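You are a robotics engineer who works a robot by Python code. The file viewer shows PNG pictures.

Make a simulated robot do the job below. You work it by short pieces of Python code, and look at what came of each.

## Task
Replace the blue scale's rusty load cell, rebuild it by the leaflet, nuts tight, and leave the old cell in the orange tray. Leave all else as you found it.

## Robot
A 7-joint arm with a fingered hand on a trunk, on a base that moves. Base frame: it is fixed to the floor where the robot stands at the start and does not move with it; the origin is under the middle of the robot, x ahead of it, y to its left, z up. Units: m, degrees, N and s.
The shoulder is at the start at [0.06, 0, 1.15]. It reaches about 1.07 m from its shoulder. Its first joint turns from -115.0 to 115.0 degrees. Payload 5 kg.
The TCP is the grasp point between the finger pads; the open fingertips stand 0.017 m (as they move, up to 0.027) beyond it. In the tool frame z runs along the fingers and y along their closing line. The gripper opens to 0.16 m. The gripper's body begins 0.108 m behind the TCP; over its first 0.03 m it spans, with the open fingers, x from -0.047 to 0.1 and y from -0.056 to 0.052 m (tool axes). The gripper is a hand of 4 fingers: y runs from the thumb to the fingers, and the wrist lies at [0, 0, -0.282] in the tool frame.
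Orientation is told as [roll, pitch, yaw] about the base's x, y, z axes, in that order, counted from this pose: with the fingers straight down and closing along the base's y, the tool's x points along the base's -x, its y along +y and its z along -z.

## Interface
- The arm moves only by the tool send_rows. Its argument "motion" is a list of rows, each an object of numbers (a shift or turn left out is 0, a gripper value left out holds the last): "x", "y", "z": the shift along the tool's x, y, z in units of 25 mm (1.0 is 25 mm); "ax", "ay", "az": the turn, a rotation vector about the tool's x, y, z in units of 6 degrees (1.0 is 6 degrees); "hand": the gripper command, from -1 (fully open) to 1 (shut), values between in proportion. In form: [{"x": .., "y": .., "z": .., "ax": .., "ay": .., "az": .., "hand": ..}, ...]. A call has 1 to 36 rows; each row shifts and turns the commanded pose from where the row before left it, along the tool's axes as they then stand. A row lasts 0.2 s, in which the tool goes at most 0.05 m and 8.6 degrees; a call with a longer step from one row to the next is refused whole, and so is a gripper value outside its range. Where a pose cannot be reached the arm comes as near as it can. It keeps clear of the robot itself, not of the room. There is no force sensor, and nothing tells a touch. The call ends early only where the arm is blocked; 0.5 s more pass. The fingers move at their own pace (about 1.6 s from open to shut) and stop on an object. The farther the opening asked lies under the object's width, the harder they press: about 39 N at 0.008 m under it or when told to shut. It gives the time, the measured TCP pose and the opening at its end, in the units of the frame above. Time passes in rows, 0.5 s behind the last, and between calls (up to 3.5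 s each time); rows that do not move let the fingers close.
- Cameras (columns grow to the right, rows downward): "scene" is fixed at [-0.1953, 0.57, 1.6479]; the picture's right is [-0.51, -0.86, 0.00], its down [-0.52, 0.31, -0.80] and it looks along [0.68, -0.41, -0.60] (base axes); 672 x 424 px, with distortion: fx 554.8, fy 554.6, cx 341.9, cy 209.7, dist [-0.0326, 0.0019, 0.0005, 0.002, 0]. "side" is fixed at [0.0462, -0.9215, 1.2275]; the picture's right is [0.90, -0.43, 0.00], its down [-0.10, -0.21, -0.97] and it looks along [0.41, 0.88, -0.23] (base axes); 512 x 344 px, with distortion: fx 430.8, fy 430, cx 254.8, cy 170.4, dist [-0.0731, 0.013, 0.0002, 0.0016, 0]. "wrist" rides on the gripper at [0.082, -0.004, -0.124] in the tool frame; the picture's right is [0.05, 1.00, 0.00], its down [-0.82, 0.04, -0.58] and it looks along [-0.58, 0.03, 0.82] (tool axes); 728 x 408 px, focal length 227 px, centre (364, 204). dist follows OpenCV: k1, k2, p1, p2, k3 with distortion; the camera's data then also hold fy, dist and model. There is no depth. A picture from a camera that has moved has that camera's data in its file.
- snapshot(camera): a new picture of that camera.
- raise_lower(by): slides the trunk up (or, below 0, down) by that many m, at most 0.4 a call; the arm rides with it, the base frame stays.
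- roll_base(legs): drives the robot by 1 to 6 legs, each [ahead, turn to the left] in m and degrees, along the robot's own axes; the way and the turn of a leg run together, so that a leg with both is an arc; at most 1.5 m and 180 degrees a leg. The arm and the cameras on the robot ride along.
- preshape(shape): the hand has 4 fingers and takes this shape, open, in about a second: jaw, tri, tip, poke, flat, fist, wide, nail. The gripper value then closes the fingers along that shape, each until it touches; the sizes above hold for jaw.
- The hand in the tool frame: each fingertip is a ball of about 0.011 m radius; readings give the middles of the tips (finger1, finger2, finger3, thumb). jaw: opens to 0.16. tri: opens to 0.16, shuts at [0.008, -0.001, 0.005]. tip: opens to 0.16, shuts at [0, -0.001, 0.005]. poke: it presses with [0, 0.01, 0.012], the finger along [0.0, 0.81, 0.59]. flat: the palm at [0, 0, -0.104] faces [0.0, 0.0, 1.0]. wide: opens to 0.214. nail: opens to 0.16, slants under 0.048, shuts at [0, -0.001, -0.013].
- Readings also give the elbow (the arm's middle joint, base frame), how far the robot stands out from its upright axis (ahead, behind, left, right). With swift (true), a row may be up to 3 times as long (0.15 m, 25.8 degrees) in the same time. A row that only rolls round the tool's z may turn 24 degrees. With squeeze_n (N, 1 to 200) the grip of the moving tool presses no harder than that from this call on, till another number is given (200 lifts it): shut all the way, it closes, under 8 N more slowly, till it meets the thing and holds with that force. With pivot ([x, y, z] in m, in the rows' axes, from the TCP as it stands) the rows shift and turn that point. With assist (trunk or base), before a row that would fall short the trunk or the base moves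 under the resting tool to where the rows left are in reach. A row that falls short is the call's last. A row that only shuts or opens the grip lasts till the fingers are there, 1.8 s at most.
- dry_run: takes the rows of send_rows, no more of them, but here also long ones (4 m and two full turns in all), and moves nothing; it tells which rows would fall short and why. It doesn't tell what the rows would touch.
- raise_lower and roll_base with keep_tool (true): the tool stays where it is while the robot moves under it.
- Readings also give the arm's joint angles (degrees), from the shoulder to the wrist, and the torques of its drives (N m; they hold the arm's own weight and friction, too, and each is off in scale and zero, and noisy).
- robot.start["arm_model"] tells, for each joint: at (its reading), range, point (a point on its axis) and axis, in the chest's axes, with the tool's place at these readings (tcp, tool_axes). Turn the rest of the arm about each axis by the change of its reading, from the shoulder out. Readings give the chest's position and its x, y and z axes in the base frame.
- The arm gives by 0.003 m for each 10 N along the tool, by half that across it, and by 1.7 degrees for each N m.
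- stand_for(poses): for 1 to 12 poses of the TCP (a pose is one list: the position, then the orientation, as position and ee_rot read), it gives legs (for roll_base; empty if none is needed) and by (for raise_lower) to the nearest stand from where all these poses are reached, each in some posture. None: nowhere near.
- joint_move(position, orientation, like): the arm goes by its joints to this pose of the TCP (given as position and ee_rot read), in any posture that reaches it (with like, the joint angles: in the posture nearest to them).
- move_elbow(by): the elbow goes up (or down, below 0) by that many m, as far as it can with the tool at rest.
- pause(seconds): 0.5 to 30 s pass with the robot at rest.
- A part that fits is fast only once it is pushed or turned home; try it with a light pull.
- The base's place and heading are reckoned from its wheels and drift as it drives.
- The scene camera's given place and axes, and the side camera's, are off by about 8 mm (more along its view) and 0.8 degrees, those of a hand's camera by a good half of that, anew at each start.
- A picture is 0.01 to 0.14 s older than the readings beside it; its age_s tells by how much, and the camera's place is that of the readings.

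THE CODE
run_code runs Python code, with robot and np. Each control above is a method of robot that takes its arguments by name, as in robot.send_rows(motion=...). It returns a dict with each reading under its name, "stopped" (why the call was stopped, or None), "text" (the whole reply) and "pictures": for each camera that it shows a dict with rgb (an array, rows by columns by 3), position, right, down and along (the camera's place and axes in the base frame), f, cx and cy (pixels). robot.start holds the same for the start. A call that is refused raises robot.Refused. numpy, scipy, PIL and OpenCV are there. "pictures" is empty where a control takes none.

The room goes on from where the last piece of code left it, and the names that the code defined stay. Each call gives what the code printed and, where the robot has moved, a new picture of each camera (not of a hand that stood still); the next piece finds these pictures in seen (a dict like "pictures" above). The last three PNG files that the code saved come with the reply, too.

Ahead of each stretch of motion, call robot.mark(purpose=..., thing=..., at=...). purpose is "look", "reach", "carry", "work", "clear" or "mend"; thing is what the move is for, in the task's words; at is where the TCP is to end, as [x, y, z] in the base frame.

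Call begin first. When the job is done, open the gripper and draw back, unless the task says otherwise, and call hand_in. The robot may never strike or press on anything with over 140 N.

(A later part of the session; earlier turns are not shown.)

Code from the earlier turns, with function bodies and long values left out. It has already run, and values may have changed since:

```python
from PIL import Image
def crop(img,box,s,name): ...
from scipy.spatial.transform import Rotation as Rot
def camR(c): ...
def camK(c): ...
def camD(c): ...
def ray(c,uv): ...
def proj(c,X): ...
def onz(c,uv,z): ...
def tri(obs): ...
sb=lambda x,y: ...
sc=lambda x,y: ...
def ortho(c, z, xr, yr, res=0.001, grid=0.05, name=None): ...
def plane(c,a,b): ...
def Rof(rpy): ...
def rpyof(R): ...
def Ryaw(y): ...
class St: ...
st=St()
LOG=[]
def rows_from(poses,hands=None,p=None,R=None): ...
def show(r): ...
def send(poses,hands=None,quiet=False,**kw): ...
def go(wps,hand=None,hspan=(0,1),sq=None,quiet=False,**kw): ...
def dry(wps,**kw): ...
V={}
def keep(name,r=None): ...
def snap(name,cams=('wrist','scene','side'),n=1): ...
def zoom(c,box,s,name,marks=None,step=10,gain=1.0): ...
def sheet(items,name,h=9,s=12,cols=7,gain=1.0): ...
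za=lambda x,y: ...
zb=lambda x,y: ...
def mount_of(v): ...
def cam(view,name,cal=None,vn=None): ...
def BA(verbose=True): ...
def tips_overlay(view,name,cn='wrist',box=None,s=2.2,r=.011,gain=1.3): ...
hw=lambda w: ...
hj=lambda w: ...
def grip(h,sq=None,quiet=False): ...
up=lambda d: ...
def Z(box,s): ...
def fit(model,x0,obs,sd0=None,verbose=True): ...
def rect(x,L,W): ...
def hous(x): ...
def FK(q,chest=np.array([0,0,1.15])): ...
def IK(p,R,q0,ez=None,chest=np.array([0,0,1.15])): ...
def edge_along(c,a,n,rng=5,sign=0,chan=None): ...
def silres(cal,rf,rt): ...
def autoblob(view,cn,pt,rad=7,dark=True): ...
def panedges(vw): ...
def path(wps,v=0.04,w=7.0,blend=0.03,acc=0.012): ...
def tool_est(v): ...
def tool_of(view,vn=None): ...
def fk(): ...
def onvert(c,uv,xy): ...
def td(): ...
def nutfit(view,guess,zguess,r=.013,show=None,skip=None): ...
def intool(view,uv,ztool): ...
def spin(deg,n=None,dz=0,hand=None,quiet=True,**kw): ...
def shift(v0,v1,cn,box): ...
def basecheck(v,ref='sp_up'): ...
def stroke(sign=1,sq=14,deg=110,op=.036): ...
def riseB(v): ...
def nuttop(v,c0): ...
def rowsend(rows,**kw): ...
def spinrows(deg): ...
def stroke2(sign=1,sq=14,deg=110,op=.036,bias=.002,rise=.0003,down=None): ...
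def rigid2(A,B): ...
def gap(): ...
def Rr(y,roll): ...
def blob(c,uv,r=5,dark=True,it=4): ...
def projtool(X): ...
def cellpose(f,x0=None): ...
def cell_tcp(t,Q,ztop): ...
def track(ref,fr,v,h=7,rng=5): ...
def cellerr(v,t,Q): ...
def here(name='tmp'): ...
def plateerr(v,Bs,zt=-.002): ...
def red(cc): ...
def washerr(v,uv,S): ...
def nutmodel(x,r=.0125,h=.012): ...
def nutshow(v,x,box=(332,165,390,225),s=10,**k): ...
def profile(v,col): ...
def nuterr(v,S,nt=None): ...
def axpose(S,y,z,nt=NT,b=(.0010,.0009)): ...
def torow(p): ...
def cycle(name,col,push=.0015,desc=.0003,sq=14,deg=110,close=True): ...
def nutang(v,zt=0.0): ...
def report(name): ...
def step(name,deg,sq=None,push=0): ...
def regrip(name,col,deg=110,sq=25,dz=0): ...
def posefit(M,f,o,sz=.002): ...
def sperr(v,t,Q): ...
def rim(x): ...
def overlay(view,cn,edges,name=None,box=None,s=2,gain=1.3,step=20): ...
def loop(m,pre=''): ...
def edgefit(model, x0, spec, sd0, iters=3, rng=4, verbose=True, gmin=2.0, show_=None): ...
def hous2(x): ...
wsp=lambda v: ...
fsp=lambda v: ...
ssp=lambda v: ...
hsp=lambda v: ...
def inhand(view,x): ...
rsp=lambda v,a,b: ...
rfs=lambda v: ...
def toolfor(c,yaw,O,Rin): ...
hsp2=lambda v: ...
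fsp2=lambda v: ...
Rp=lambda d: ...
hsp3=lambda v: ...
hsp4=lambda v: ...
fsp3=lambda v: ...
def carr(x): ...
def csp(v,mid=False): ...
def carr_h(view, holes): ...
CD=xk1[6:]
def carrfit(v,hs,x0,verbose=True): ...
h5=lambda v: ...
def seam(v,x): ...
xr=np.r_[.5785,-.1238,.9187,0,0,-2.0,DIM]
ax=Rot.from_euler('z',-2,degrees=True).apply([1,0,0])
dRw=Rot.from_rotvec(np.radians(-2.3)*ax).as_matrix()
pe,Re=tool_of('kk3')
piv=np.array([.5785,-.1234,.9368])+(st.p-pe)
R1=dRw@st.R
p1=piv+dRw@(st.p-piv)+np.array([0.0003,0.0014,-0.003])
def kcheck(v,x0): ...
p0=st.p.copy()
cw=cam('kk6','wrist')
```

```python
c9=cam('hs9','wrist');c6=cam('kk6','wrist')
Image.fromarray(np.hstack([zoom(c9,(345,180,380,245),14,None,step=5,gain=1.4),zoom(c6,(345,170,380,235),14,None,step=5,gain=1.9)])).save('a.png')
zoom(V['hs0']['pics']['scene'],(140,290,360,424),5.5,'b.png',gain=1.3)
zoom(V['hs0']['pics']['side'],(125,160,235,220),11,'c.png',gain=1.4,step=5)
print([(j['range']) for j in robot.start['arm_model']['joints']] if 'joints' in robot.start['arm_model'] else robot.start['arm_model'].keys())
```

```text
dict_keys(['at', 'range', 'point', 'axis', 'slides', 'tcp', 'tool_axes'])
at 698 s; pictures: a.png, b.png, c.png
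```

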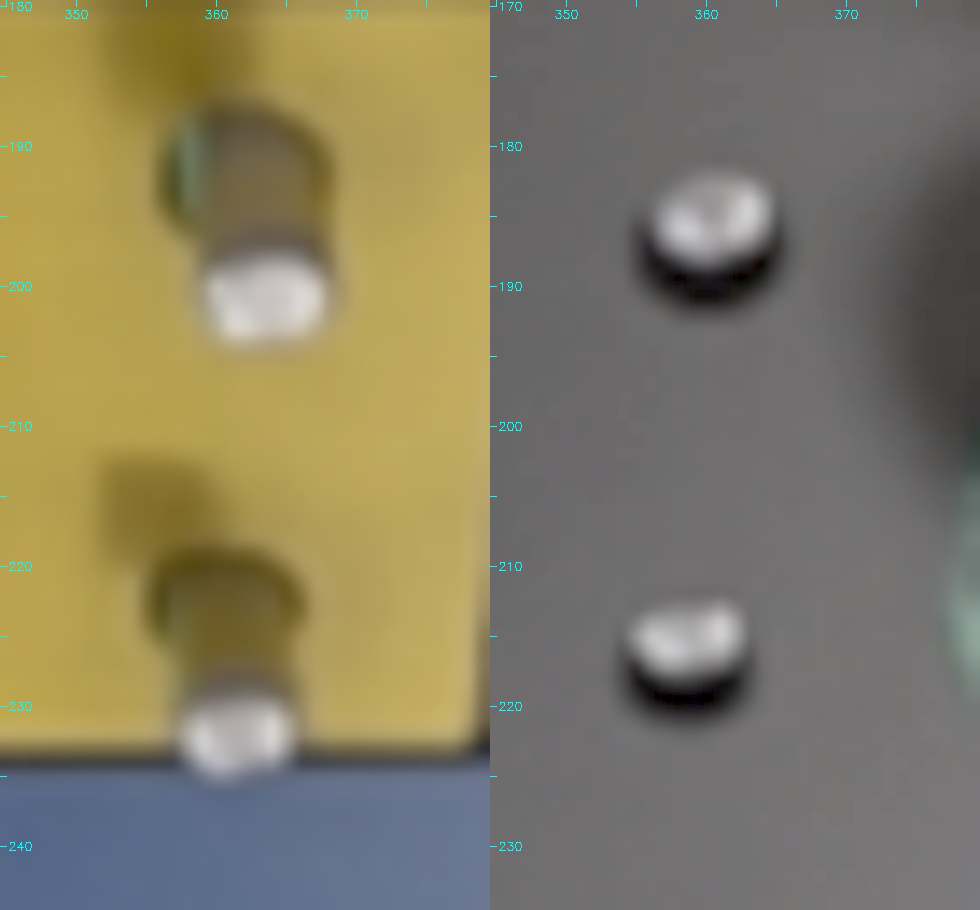

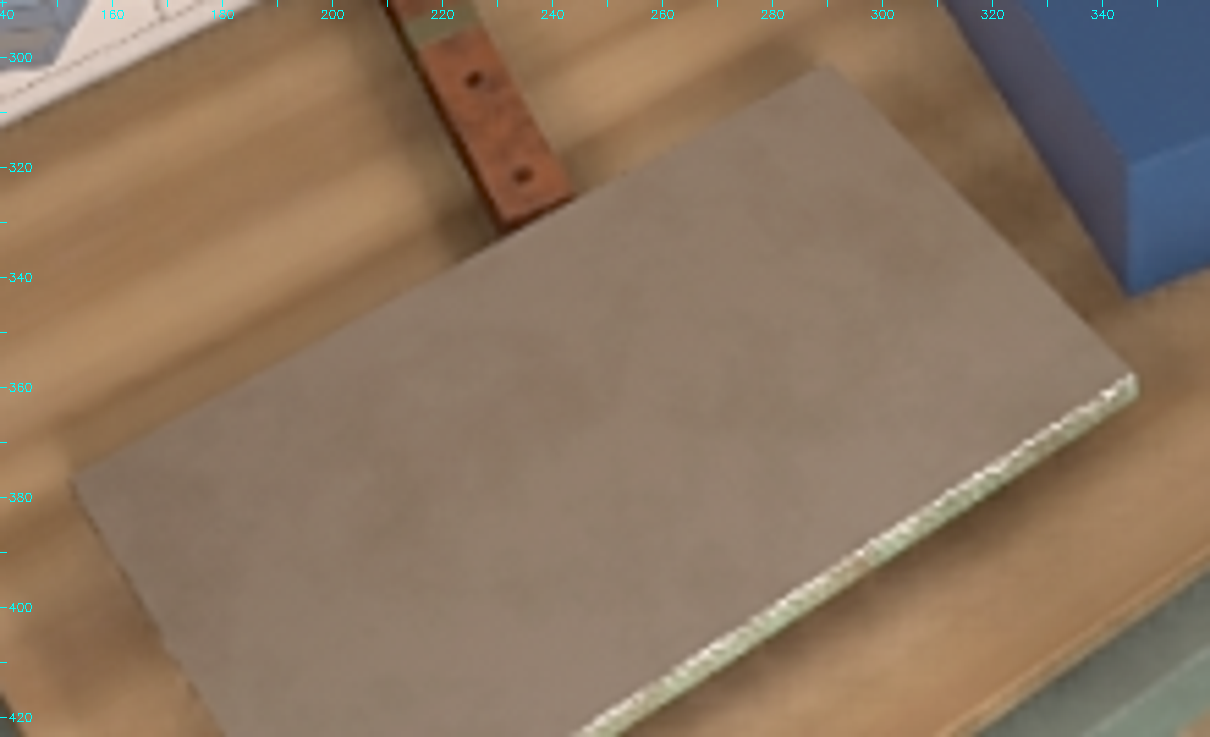

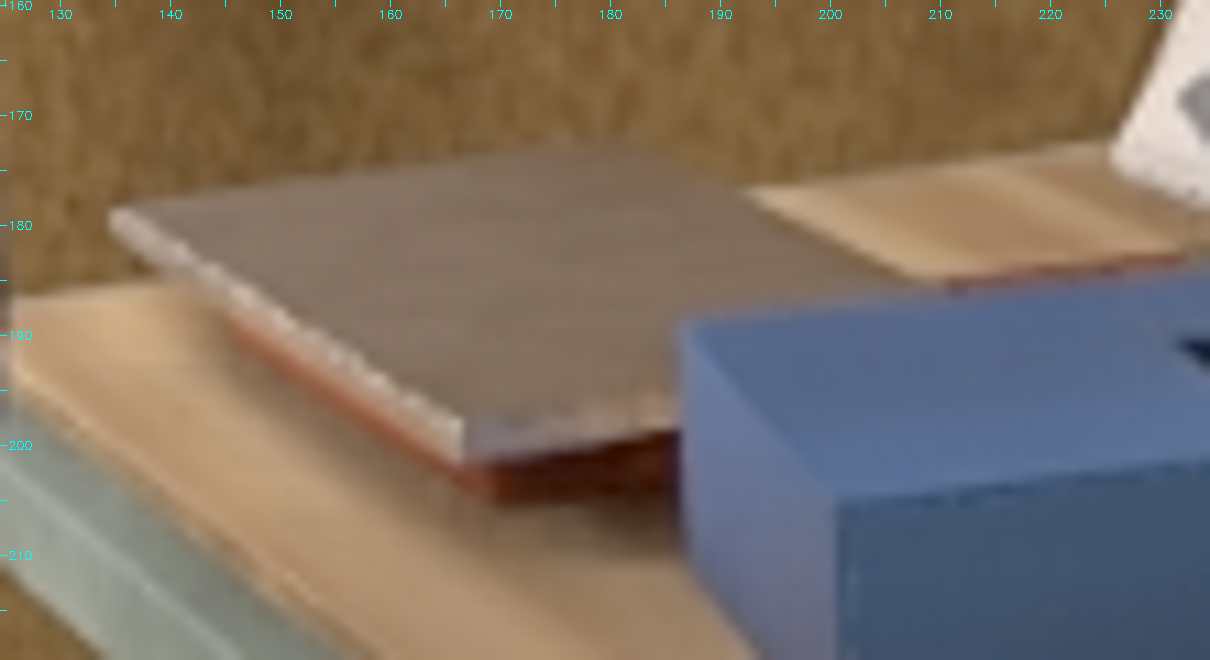

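```python
for top,hole in [((363.5,200.7),(362.2,191.8)),((361.4,231.9),(360.6,223.0))]:
    X=onz(c9,top,.9325);print('spacer top',onvert(c9,hole,X[:2]))
for top,hole in [((360.6,184.9),(360.1,186.9)),((358.7,215.0),(358.5,216.7))]:
    X=onz(c6,top,.9325);print(X,'carrier top',onvert(c6,hole,X[:2]))
def panm(x): # c, rpy, L,W,T
    m=rect(x[:6],x[6],x[7]);Rm=Rot.from_euler('xyz',x[3:6],degrees=True).as_matrix();m.update({'b'+k:v-Rm[:,2]*x[8] for k,v in list(m.items())});return m
m=panm(np.r_[.386,.401,.868,0,0,98,.28,.17,.0095]);print({k:proj(cam('hs0','scene'),v)[0].round(1) for k,v in m.items()})
obs=[('--','kk6','scene',(289.5,301.0)),('+-','kk6','scene',(152.3,377.5)),('-+','kk6','scene',(346.0,357.3)),('b-+','kk6','scene',(346.3,361.3)),('-+','kk6','side',(166.8,198.3)),('b-+','kk6','side',(166.8,201.5)),('++','kk6','side',(134.5,178.5)),('b++','kk6','side',(134.6,181)),('+-','kk6','side',(181,172.3))]
XP=fit(panm,np.r_[.386,.401,.868,0,0,98,.28,.17,.0095],obs,sd0=np.array([.01,.01,.01,3,3,5,.002,.002,.001]))
print(robot.start['arm_model']['range'])
```

```text
spacer top [ 0.5905 -0.1227  0.9234]
spacer top [ 0.5665 -0.122   0.9241]
[ 0.5894 -0.1233  0.9325] carrier top [ 0.5894 -0.123   0.935 ]
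[ 0.5653 -0.1223  0.9325] carrier top [ 0.5653 -0.1221  0.9344]
{'--': array([290.5, 301. ]), '-+': array([346.5, 357.4]), '+-': array([153.2, 377.2]), '++': array([200.8, 452.7]), 'b--': array([290.7, 304.4]), 'b-+': array([346.4, 360.9]), 'b+-': array([154.4, 380.7]), 'b++': array([201.8, 456. ])}
x [ 0.3858  0.4021  0.8688  0.409  -0.2995 98.3519  0.28    0.1714  0.0097] 
sd [0.0005 0.0004 0.0006 0.403  0.2099 0.1688 0.0008 0.0009 0.0007] 
res [-0.1  0.1 -0.   0.   0.2  0.  -0.2 -0.4 -0.4  0.2 -0.2  0.2  0.2 -0.1  0.3  0.2 -0.2 -0.1]
[[-112.0, 112.0], [-18.0, 155.0], [-147.0, 147.0], [2.0, 147.0], [-164.0, 164.0], [-164.0, 164.0], [-172.0, 172.0]]
at 698 s; pictures: none, as the robot has not moved
```

```python
for k in ['pan_grip5','pan_up6','pan_t0']: print(k,V[k]['r']['joint angles'] if 'joint angles' in V[k]['r'] else [x for x in V[k]['r'].keys()])
RP=Rr(98.3,2.7)
p0=st.p.copy();Ra=st.R.copy()
wp=[((0.578,-0.124,0.985),Ra,0.025),((0.50,0.15,0.99),Rr(130,2)),((0.395,0.385,0.975),RP),((0.386,0.402,0.925),RP)]
dry(wp,v=0.045,blend=0.05)
robot.mark(purpose='clear',thing='carrier',at=[0.578,-0.124,0.975])
send([(p0+up(.002),Ra),(p0+up(.004),Ra),(p0+up(.0045),Ra),(p0+up(.0045),Ra)],[hj(.035),hj(.05),hj(.05),hj(.05)],quiet=True);td()
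robot.mark(purpose='reach',thing='pan',at=[0.386,0.402,0.861])
go(wp,v=0.045,blend=0.05)
r=robot.preshape(shape='wide');st.last=r;st.hand=-1;LOG.append(r)
snap('pp0',n=3);fk()
overlay('pp0','wrist',loop(panm(XP)),'a.png')
zoom(V['pp0']['pics']['scene'],(340,130,560,290),5,'b.png',gain=1.4);zoom(V['pp0']['pics']['side'],(230,170,430,290),6,'c.png',gain=1.5);
```

```text
pan_grip5 [-39.4, 95.7, -102.1, 105.6, 46.4, 127.2, 162.2]
pan_up6 [-39.0, 91.8, -102.9, 104.7, 42.5, 127.9, 161.6]
pan_t0 [-104.1, 92.3, -92.6, 107.6, 51.3, 117.8, 129.2]
19 every row is in reach
fingertips at the last pose, as now bent (base frame): [[0.286, 0.356, 0.928], [0.368, 0.398, 0.935], [0.288, 0.417, 0.922], [0.413, 0.404, 0.936]]
  f2 [-0.0007  0.0348 -0.0099] thumb [-0.001  -0.038  -0.0131] gap 0.0502 idle [ 0.12   -0.0118]
t 703.2 pos [0.3846, 0.4015, 0.9206] rot [2.6, 0.1, 98.4] w 0.05 stopped None
  err mm [-1.4 -0.5 -4.4] q [-102.8, 95.7, -101.5, 106.8, 42.6, 132.9, 119.3] tq [0.98, -20.34, -19.61, 0.7, 0.04, -0.07, -0.12]
  est [0.3853 0.4012 0.9216] est-cmd [-0.7 -0.8 -3.4] [-0.02 -0.08  0.22]
at 704 s; pictures: scene, wrist, side, a.png, b.png, c.png
```

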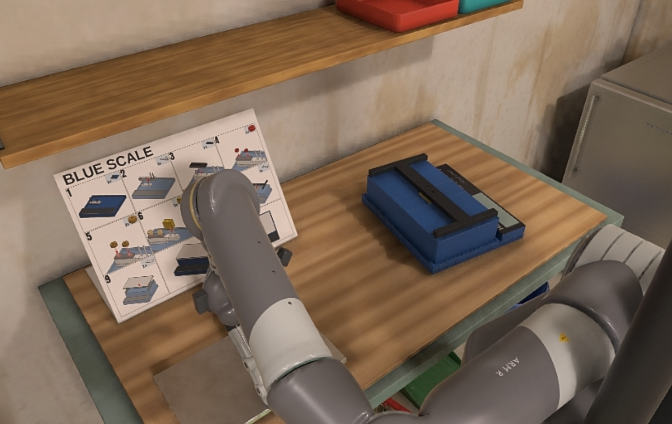

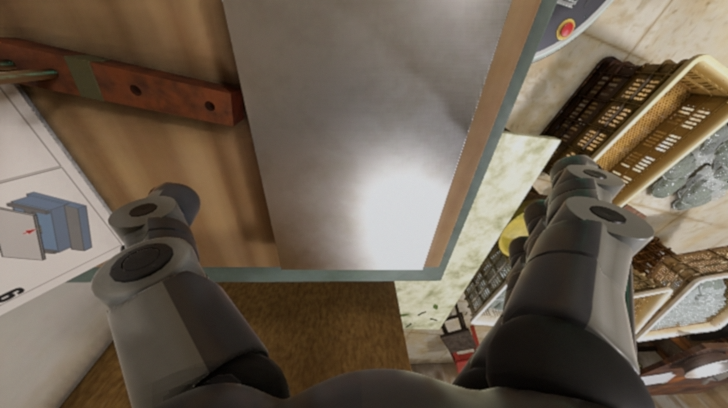

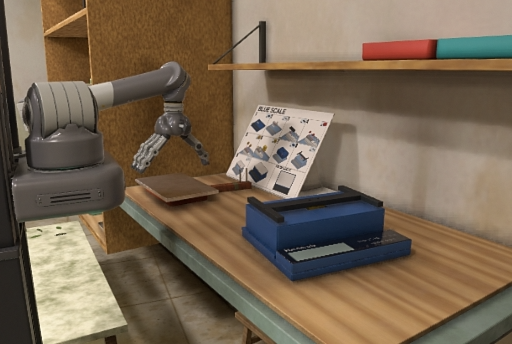

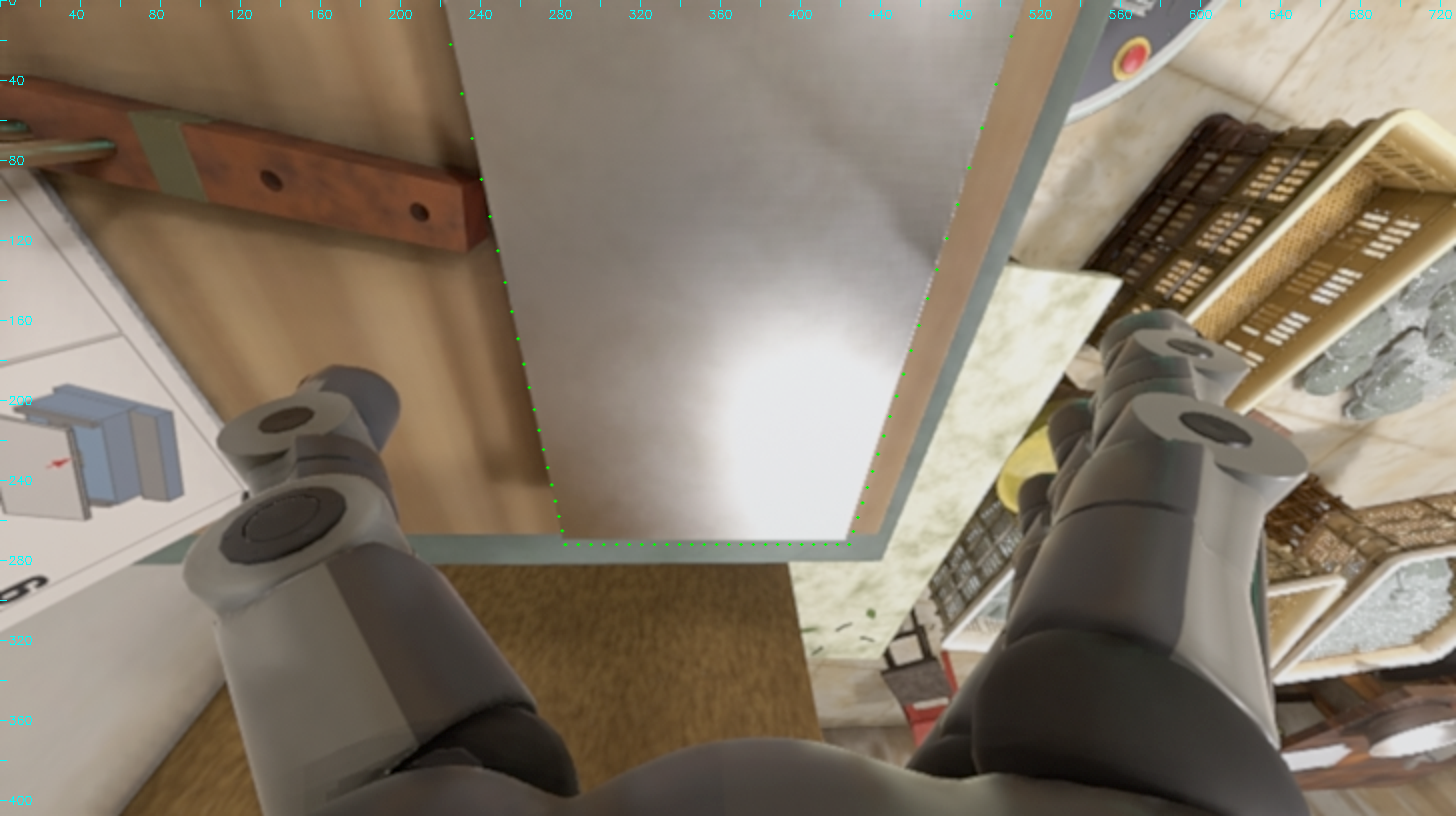

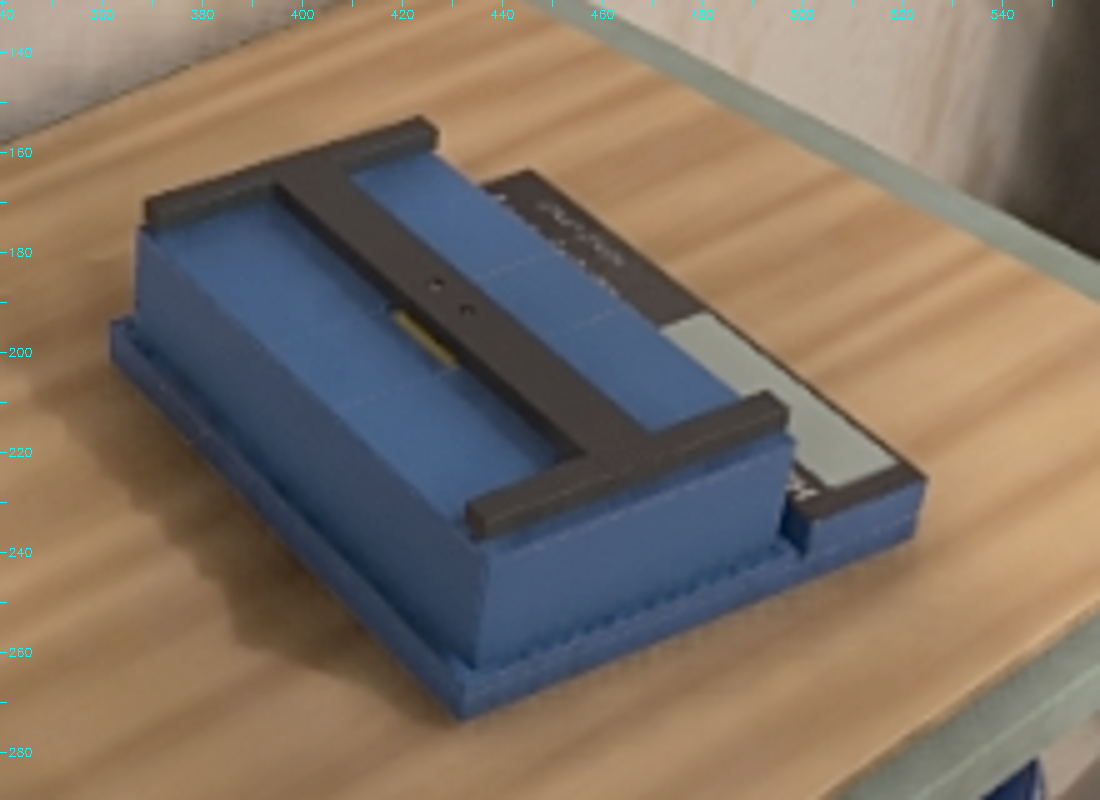

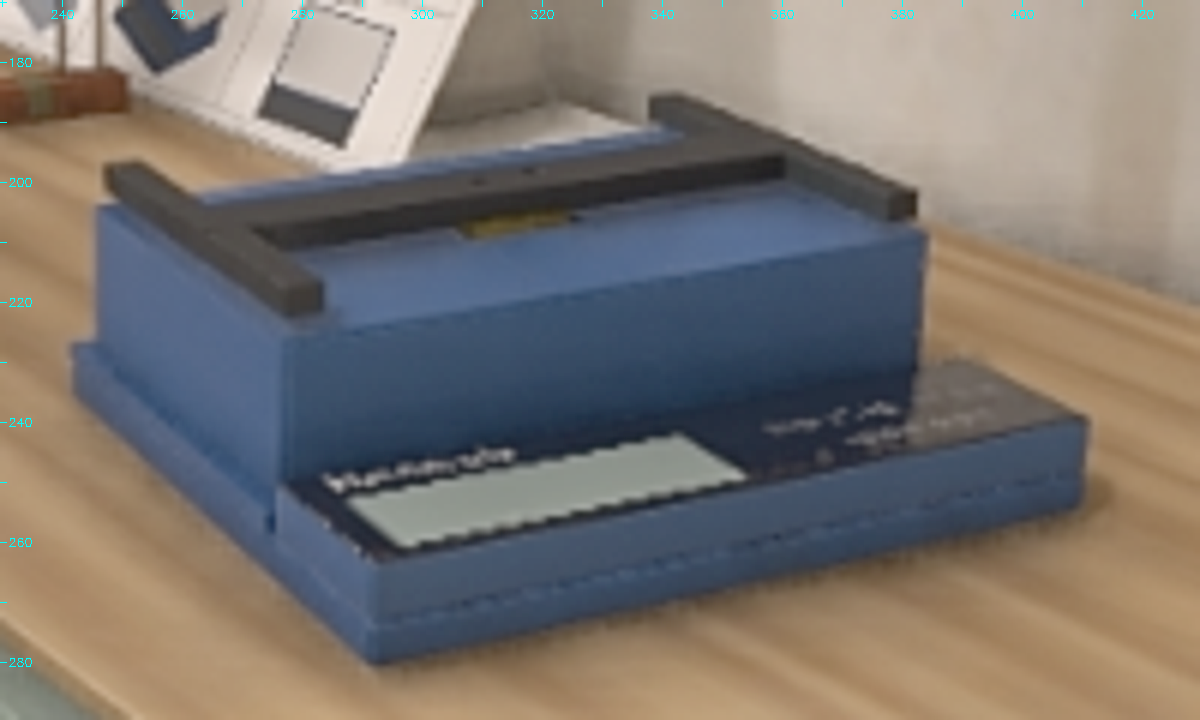

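```python
# wrist at yaw 98: far end (camera side) is -y => '-' end of the model; '+' end is at the picture's bottom
psp=lambda v,a=.25,b=.97:[(v,'wrist','--','+-',a,b,25),(v,'wrist','-+','++',a,b,25),(v,'wrist','+-','++',.05,.95,20)]
pfs=lambda v:[(v,'scene','--','+-',.05,.95,25),(v,'scene','--','-+',.1,.9,15),(v,'scene','+-','++',.05,.55,12),(v,'scene','b-+','b++',.05,.6,15),(v,'side','b-+','b++',.6,.95,8),(v,'side','b-+','b--',.1,.9,10),(v,'side','--','+-',.15,.55,10)]
XP1=edgefit(panm,XP,pfs('kk6'),[.005,.005,.003,.2,.2,2,.005,.005,.001],iters=4,rng=2.5,gmin=1.)
XP2=edgefit(panm,XP1,psp('pp0'),[.005,.005,.005,.3,.3,2,1e-5,1e-5,1e-5],iters=4,rng=4,gmin=1.)
ims=[overlay('pan_t0','wrist',[],s=1),overlay('pan_up6','wrist',[],s=1),overlay('pan_t2','wrist',loop(panm(XP2)),s=1),overlay('pan_grip5','wrist',[],s=1)]
Image.fromarray(np.vstack([np.hstack(ims[:2]),np.hstack(ims[2:])])).save('a.png')
cfs=lambda v:[(v,'scene','o+-','o++',.05,.95,15),(v,'scene','r--','r+-',.15,.85,15),(v,'scene','i--','i-+',.05,.35,6),(v,'scene','i--','i-+',.68,.95,6),(v,'scene','e--','e-+',.05,.95,15),(v,'scene','d+-','d++',.05,.35,6),(v,'scene','d+-','d++',.72,.95,6),(v,'scene','o+-','i+-',.2,.8,3),(v,'scene','i++','d++',.3,.7,3),(v,'scene','o++','e++',.3,.7,3),(v,'scene','i--','o--',.2,.8,3),(v,'scene','o--','e--',.2,.8,3),(v,'scene','i-+','d-+',.2,.8,3),
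(v,'side','o+-','o++',.05,.95,10),(v,'side','o+-','e+-',.2,.8,3),(v,'side','e+-','d+-',.2,.8,3),(v,'side','o-+','i-+',.2,.8,3),(v,'side','o-+','e-+',.2,.8,3),(v,'side','e--','e-+',.05,.95,10),(v,'side','i--','d--',.2,.8,3),(v,'side','e--','d--',.2,.8,3),(v,'side','o++','i++',.2,.8,3),(v,'side','i++','d++',.2,.8,3)]
XC=edgefit(carr,np.r_[.578,-.1225,.9345,0,0,-2,CD],cfs('pp0'),[.003,.003,.003,1,1,2,.003,1e-4,.003,1e-4,1e-4],iters=4,rng=2,gmin=1.)
overlay('pp0','scene',loop(carr(XC),'o'),'b.png',box=(350,140,520,260),s=7);
```

```text
x [ 0.3863  0.4026  0.8694  0.2091 -0.2074 97.6064  0.2816  0.1714  0.0102]
   [('sc--|+-', 25, 0.0, 0.13), ('sc--|-+', 15, -0.03, 0.14), ('sc+-|++', 12, 0.12, 0.56), ('scb-+|b++', 15, 0.06, 0.13), ('sib-+|b++', 8, -0.37, 0.44), ('sib-+|b--', 10, -0.06, 0.13), ('si--|+-', 10, 0.03, 0.71)]
x [ 0.3861  0.4005  0.8675  0.0975  0.2987 97.6781  0.2816  0.1714  0.0102]
   [('wr--|+-', 25, 0.02, 0.21), ('wr-+|++', 25, -0.02, 0.27), ('wr+-|++', 20, 0.0, 0.07)]
x [ 0.5774 -0.1224  0.9349  0.184  -0.0401 -1.9465  0.2705  0.0321  0.1597  0.0154  0.0114]
   [('sco+-|o++', 15, -0.08, 0.11), ('scr--|r+-', 15, -0.05, 0.05), ('sci--|i-+', 6, 0.07, 0.05), ('sci--|i-+', 6, -0.01, 0.12), ('sce--|e-+', 15, 0.08, 0.19), ('scd+-|d++', 6, 0.03, 0.43), ('scd+-|d++', 6, 0.1, 0.06), ('sco+-|i+-', 3, 0.05, 0.02), ('sci++|d++', 3, -0.21, 0.75), ('sco++|e++', 3, 0.1, 0.04), ('sci--|o--', 3, -0.17, 0.06), ('sco--|e--', 3, 0.11, 0.11), ('sci-+|d-+', 3, 0.02, 0.07), ('sio+-|o++', 10, 0.08, 0.12), ('sio+-|e+-', 3, -0.2, 0.05), ('sie+-|d+-', 3, -0.03, 0.15), ('sio-+|i-+', 3, -0.01, 0.02), ('sio-+|e-+', 3, -0.16, 0.1), ('sie--|e-+', 10, -0.13, 0.12), ('sii--|d--', 3, 0.12, 0.01), ('sie--|d--', 3, 0.0, 0.07), ('sio++|i++', 3, 0.16, 0.02), ('sii++|d++', 3, 0.01, 0.03)]
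at 704 s; pictures: a.png, b.png
```

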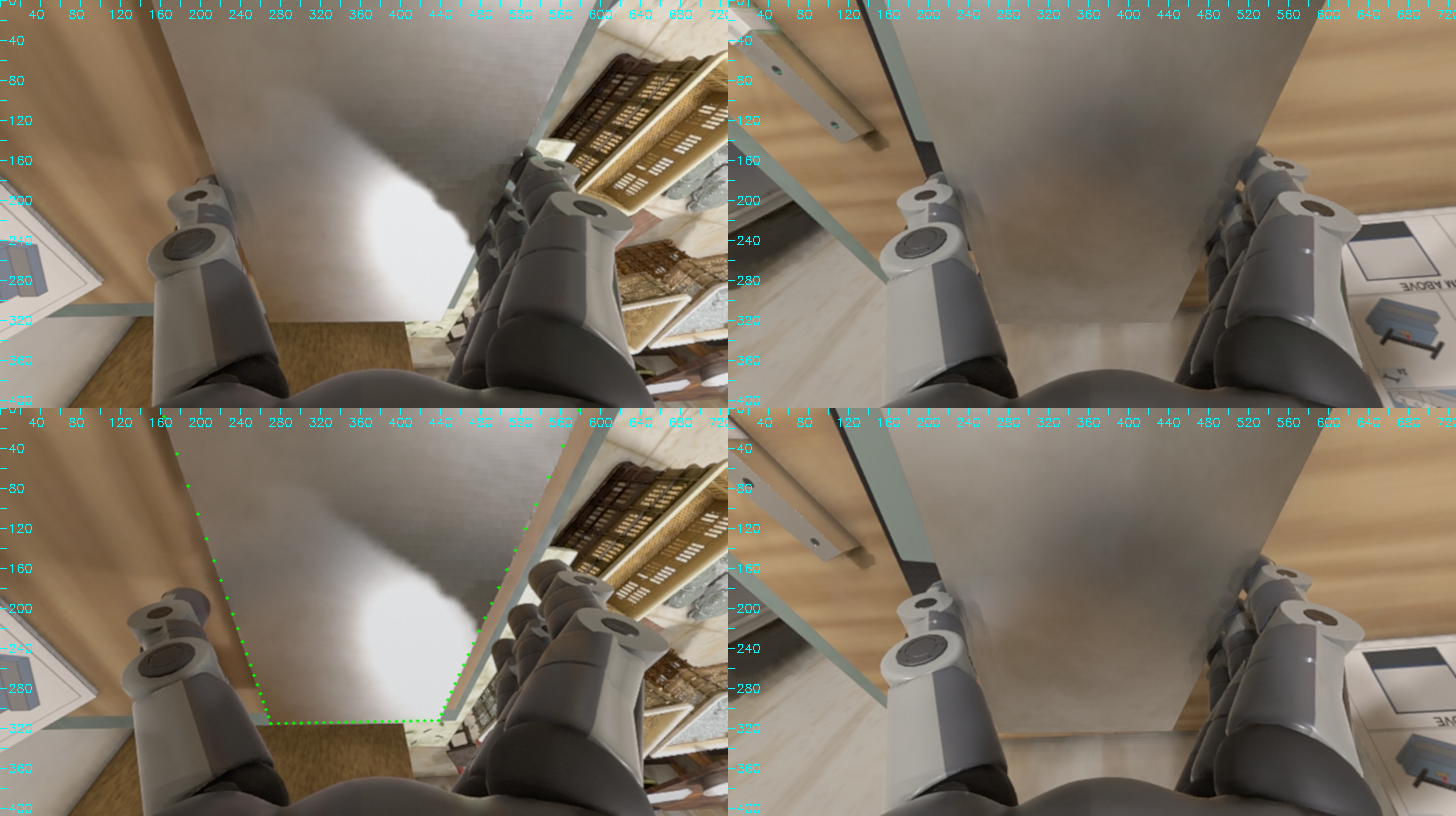

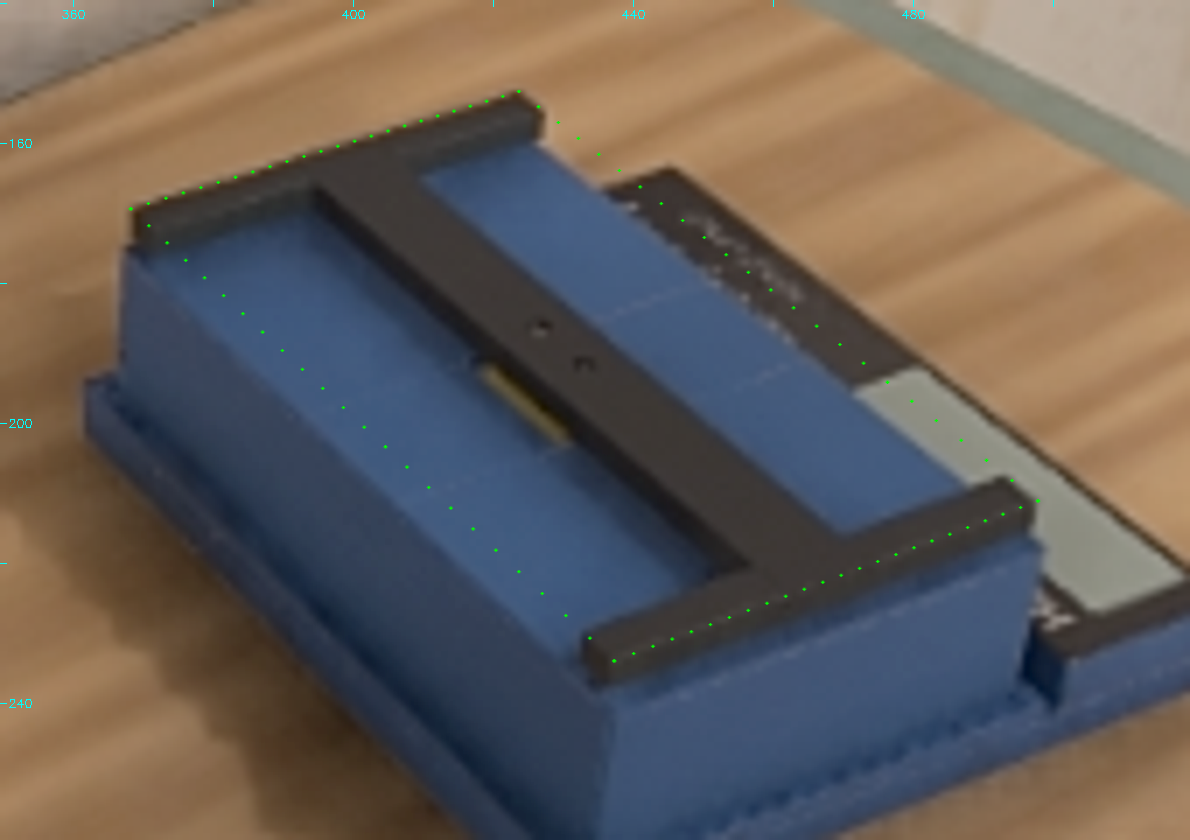

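```python
PD=[.2816,.1714,.0102]
pspg=lambda v:[(v,'wrist','--','+-',.12,.38,15),(v,'wrist','-+','++',.12,.33,15),(v,'wrist','-+','++',.8,.97,8),(v,'wrist','+-','++',.05,.95,20)]
p,R=tool_of('pan_t0')
x=edgefit(panm,np.r_[p[0],p[1],p[2]+.007,0,0,97.7,PD],pspg('pan_t0'),[.005,.005,.005,3,3,2,1e-5,1e-5,1e-5],iters=5,rng=6,gmin=1.)
O,Rin=inhand('pan_t0',x);print(O*1000)
Rp_=Rot.from_euler('xyz',x[3:6],degrees=True).as_matrix();print(((p+V['pan_t0']['tips']@R.T-x[:3])@Rp_*1000).round(1))
overlay('pan_t0','wrist',loop(panm(x)),'a.png');
```

```text
x [ 0.3858  0.4024  0.8804  0.821   0.4499 97.6735  0.2816  0.1714  0.0102]
   [('wr--|+-', 12, 0.0, 0.13), ('wr-+|++', 14, 0.05, 0.6), ('wr-+|++', 8, 0.14, 0.36), ('wr+-|++', 20, 0.0, 0.16)]
[-2.1321  0.3581 -7.6332]
[[-32.7  95.3  -8.8]
 [ -1.9  95.   -7.7]
 [ 27.9  94.6  -7.2]
 [ -1.7 -96.1 -11.7]]
at 704 s; pictures: a.png
```

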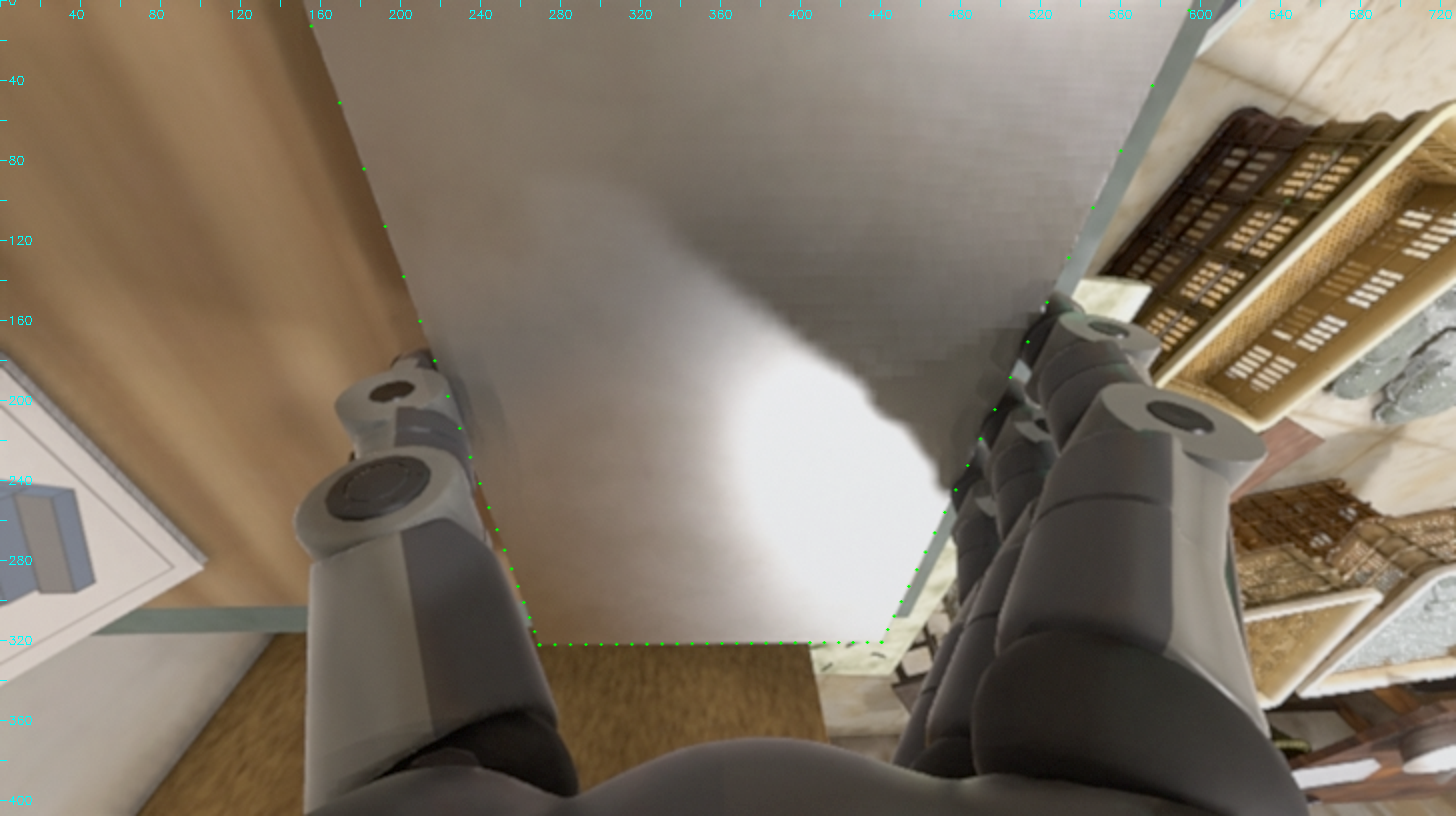

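```python
RP=Rr(97.55,2.1)
robot.mark(purpose='reach',thing='pan',at=[0.3865,0.402,0.860])
go([((0.3866,0.402,0.8632),RP)],hand=hw(0.192),v=0.018,sq=35)
fk();snap('pp1');T=np.array(st.last['fingertips']);pe,Re=tool_of('pp1');print((pe+T@Re.T).round(4))
x=edgefit(panm,XP2,psp('pp1',.15),[.005,.005,.005,.3,.3,2,1e-5,1e-5,1e-5],iters=4,rng=4,gmin=1.);print(inhand('pp1',x)[0]*1000)
```

```text
t 705.6 pos [0.3866, 0.3987, 0.8626] rot [2.1, 0.1, 97.5] w 0.1926 stopped None
  err mm [ 0.  -3.3 -0.6] q [-103.5, 103.6, -99.1, 107.8, 51.6, 132.2, 122.0] tq [0.89, -19.12, -19.51, 1.56, 0.01, -0.09, -0.09]
  est [0.3866 0.3994 0.8626] est-cmd [ 0.  -2.6 -0.6] [-0.06 -0.   -0.09]
[[0.2856 0.3565 0.8704]
 [0.2821 0.3863 0.8703]
 [0.2774 0.4157 0.8705]
 [0.4939 0.4134 0.8635]]
x [ 0.3865  0.401   0.8689 -0.0773  0.3624 97.6441  0.2816  0.1714  0.0102]
   [('wr--|+-', 24, 0.01, 0.23), ('wr-+|++', 25, 0.01, 0.18), ('wr+-|++', 20, -0.01, 0.52)]
[-1.3917 -0.0235 -6.3392]
at 706 s; pictures: scene, wrist, side
```

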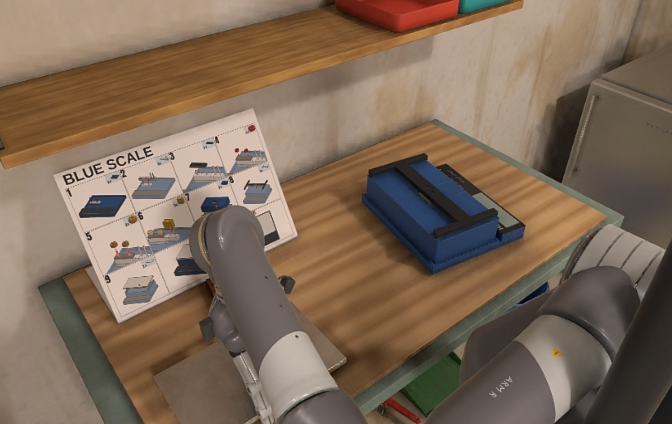

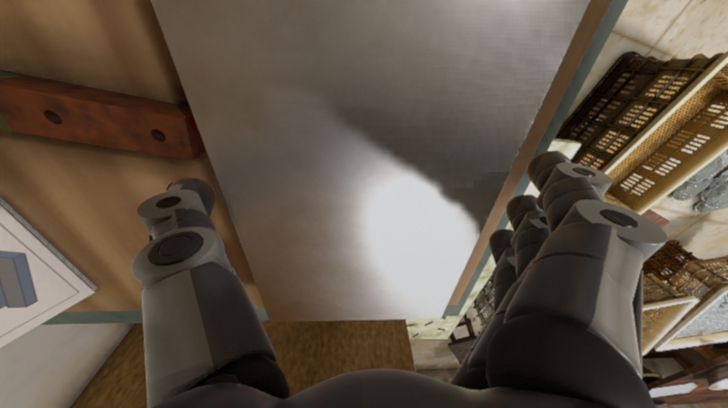

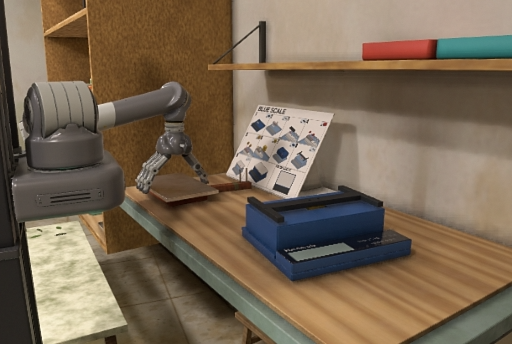

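```python
p0=st.p.copy();d=np.array([0,0.0014,-0.0024])
ps=[(p0+d*.5,RP),(p0+d,RP)]+[(p0+d+np.array([0,0,-0.001])*(i+1)/6,RP) for i in range(6)]
send(ps,[hw(.192),hw(.185)]+[1.0]*6,squeeze_n=35)
fk();td();snap('pp2',n=2)
p,R=tool_of('pp2')
x=edgefit(panm,np.r_[.3865,.401,.8685,0,0,97.6,PD],pspg('pp2'),[.005,.005,.005,3,3,2,1e-5,1e-5,1e-5],iters=5,rng=5,gmin=1.)
O,Rin=inhand('pp2',x);print(O*1000)
Rp_=Rot.from_euler('xyz',x[3:6],degrees=True).as_matrix();print(((p+V['pp2']['tips']@R.T-x[:3])@Rp_*1000).round(1))
```

```text
t 708.4 pos [0.3857, 0.4008, 0.8611] rot [1.8, 0.2, 97.5] w 0.1669 stopped None
  err mm [-0.9 -2.6  1.3] q [-103.5, 104.0, -99.2, 107.5, 52.0, 132.2, 122.4] tq [1.57, -17.92, -15.98, 1.17, -0.05, -0.56, -0.05]
  est [0.386  0.4013 0.8613] est-cmd [-0.6 -2.1  1.5] [-0.12 -0.23 -0.09]
  f2 [-0.0003  0.0956  0.0042] thumb [ 0.0001 -0.0969  0.0009] gap 0.1699 idle [0.095  0.0039]
x [ 0.3871  0.4     0.869   0.1509  0.0619 97.4887  0.2816  0.1714  0.0102]
   [('wr--|+-', 11, 0.01, 0.06), ('wr-+|++', 13, 0.01, 0.15), ('wr-+|++', 8, -0.01, 0.08), ('wr+-|++', 20, 0.03, 0.92)]
[ 1.5999 -0.6446 -7.7465]
[[-27.7  96.   -8.8]
 [  2.   96.6  -9. ]
 [ 31.4  96.   -8.8]
 [  1.4 -96.  -11.5]]
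at 708 s; pictures: scene, wrist, side
```

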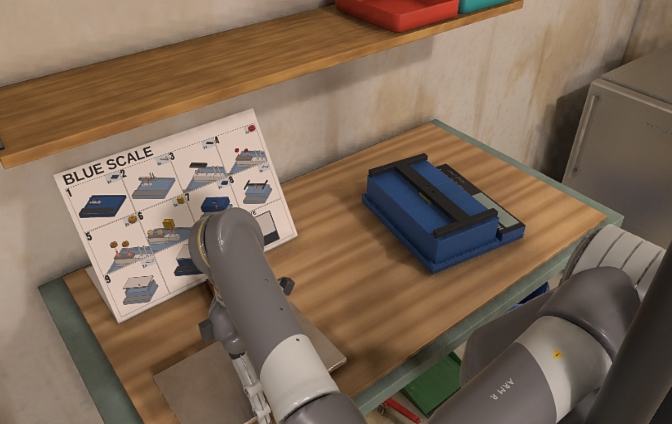

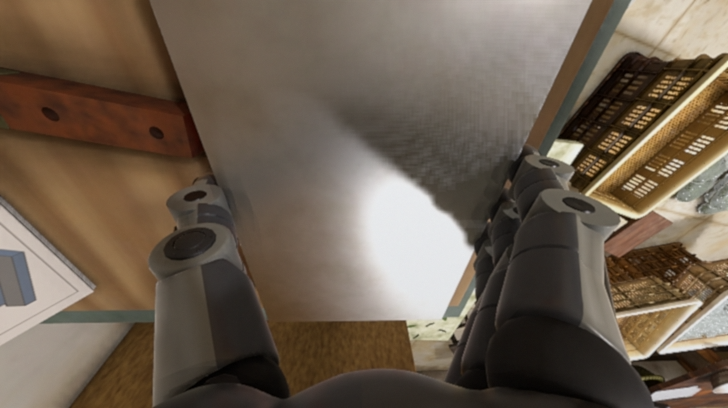

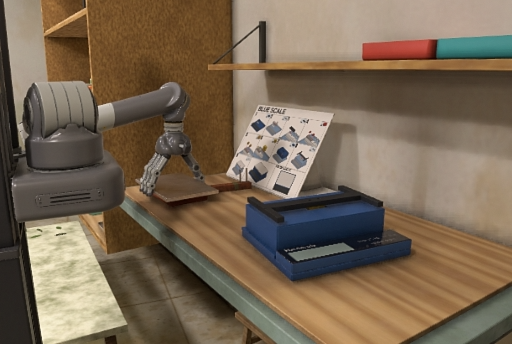

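```python
print([(k,V[k]['r'].get('opening',V[k]['r'].get('gripper_width'))) for k in ['pan_grip','pan_grip2','pan_grip3','pan_grip4','pan_grip5','pan_up5','pan_t0','pp2']])
robot.mark(purpose='carry',thing='pan',at=[0.578,-0.1224,0.929])
go([(st.p+up(0.011),RP)],v=0.003)
fk();td();snap('pp3',n=3)
p,R=tool_of('pp3')
x=edgefit(panm,np.r_[p+R@O,0,0,97.5,PD],pspg('pp3'),[.005,.005,.005,3,3,2,1e-5,1e-5,1e-5],iters=5,rng=5,gmin=1.)
O,Rin=inhand('pp3',x);print(O*1000)
Rp_=Rot.from_euler('xyz',x[3:6],degrees=True).as_matrix();print(((p+V['pp3']['tips']@R.T-x[:3])@Rp_*1000).round(1))
zoom(V['pp3']['pics']['side'],(115,130,255,220),8,'c.png',gain=1.4,step=5);
```

```text
[('pan_grip', 0.169), ('pan_grip2', 0.1679), ('pan_grip3', 0.1749), ('pan_grip4', 0.1618), ('pan_grip5', 0.178), ('pan_up5', 0.169), ('pan_t0', 0.1731), ('pp2', 0.1669)]
t 709.5 pos [0.387, 0.4023, 0.8684] rot [2.0, 0.2, 97.4] w 0.1612 stopped None
  err mm [ 0.4 -1.1 -2.4] q [-103.4, 102.9, -99.4, 107.5, 50.9, 132.1, 122.1] tq [0.75, -19.58, -21.34, 1.25, 0.01, -0.19, -0.01]
  est [0.3864 0.4026 0.8679] est-cmd [-0.2 -0.8 -2.9] [-0.14 -0.11 -0.11]
  f2 [-0.0004  0.093   0.0052] thumb [-0.0005 -0.0958  0.0022] gap 0.1662 idle [0.093  0.0052]
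x [ 0.3923  0.4129  0.8727  4.6713  1.9717 98.174   0.2816  0.1714  0.0102]
   [('wr--|+-', 13, 0.13, 1.42), ('wr-+|++', 14, -0.56, 1.83), ('wr-+|++', 8, 0.03, 1.16), ('wr+-|++', 20, 0.01, 1.63)]
[-9.4672 -6.967  -5.0606]
[[-37.6  99.8 -16.1]
 [ -7.6  99.5 -15.1]
 [ 21.3  99.2 -13.4]
 [ -9.7 -89.   -3.5]]
at 710 s; pictures: scene, wrist, side, c.png
```

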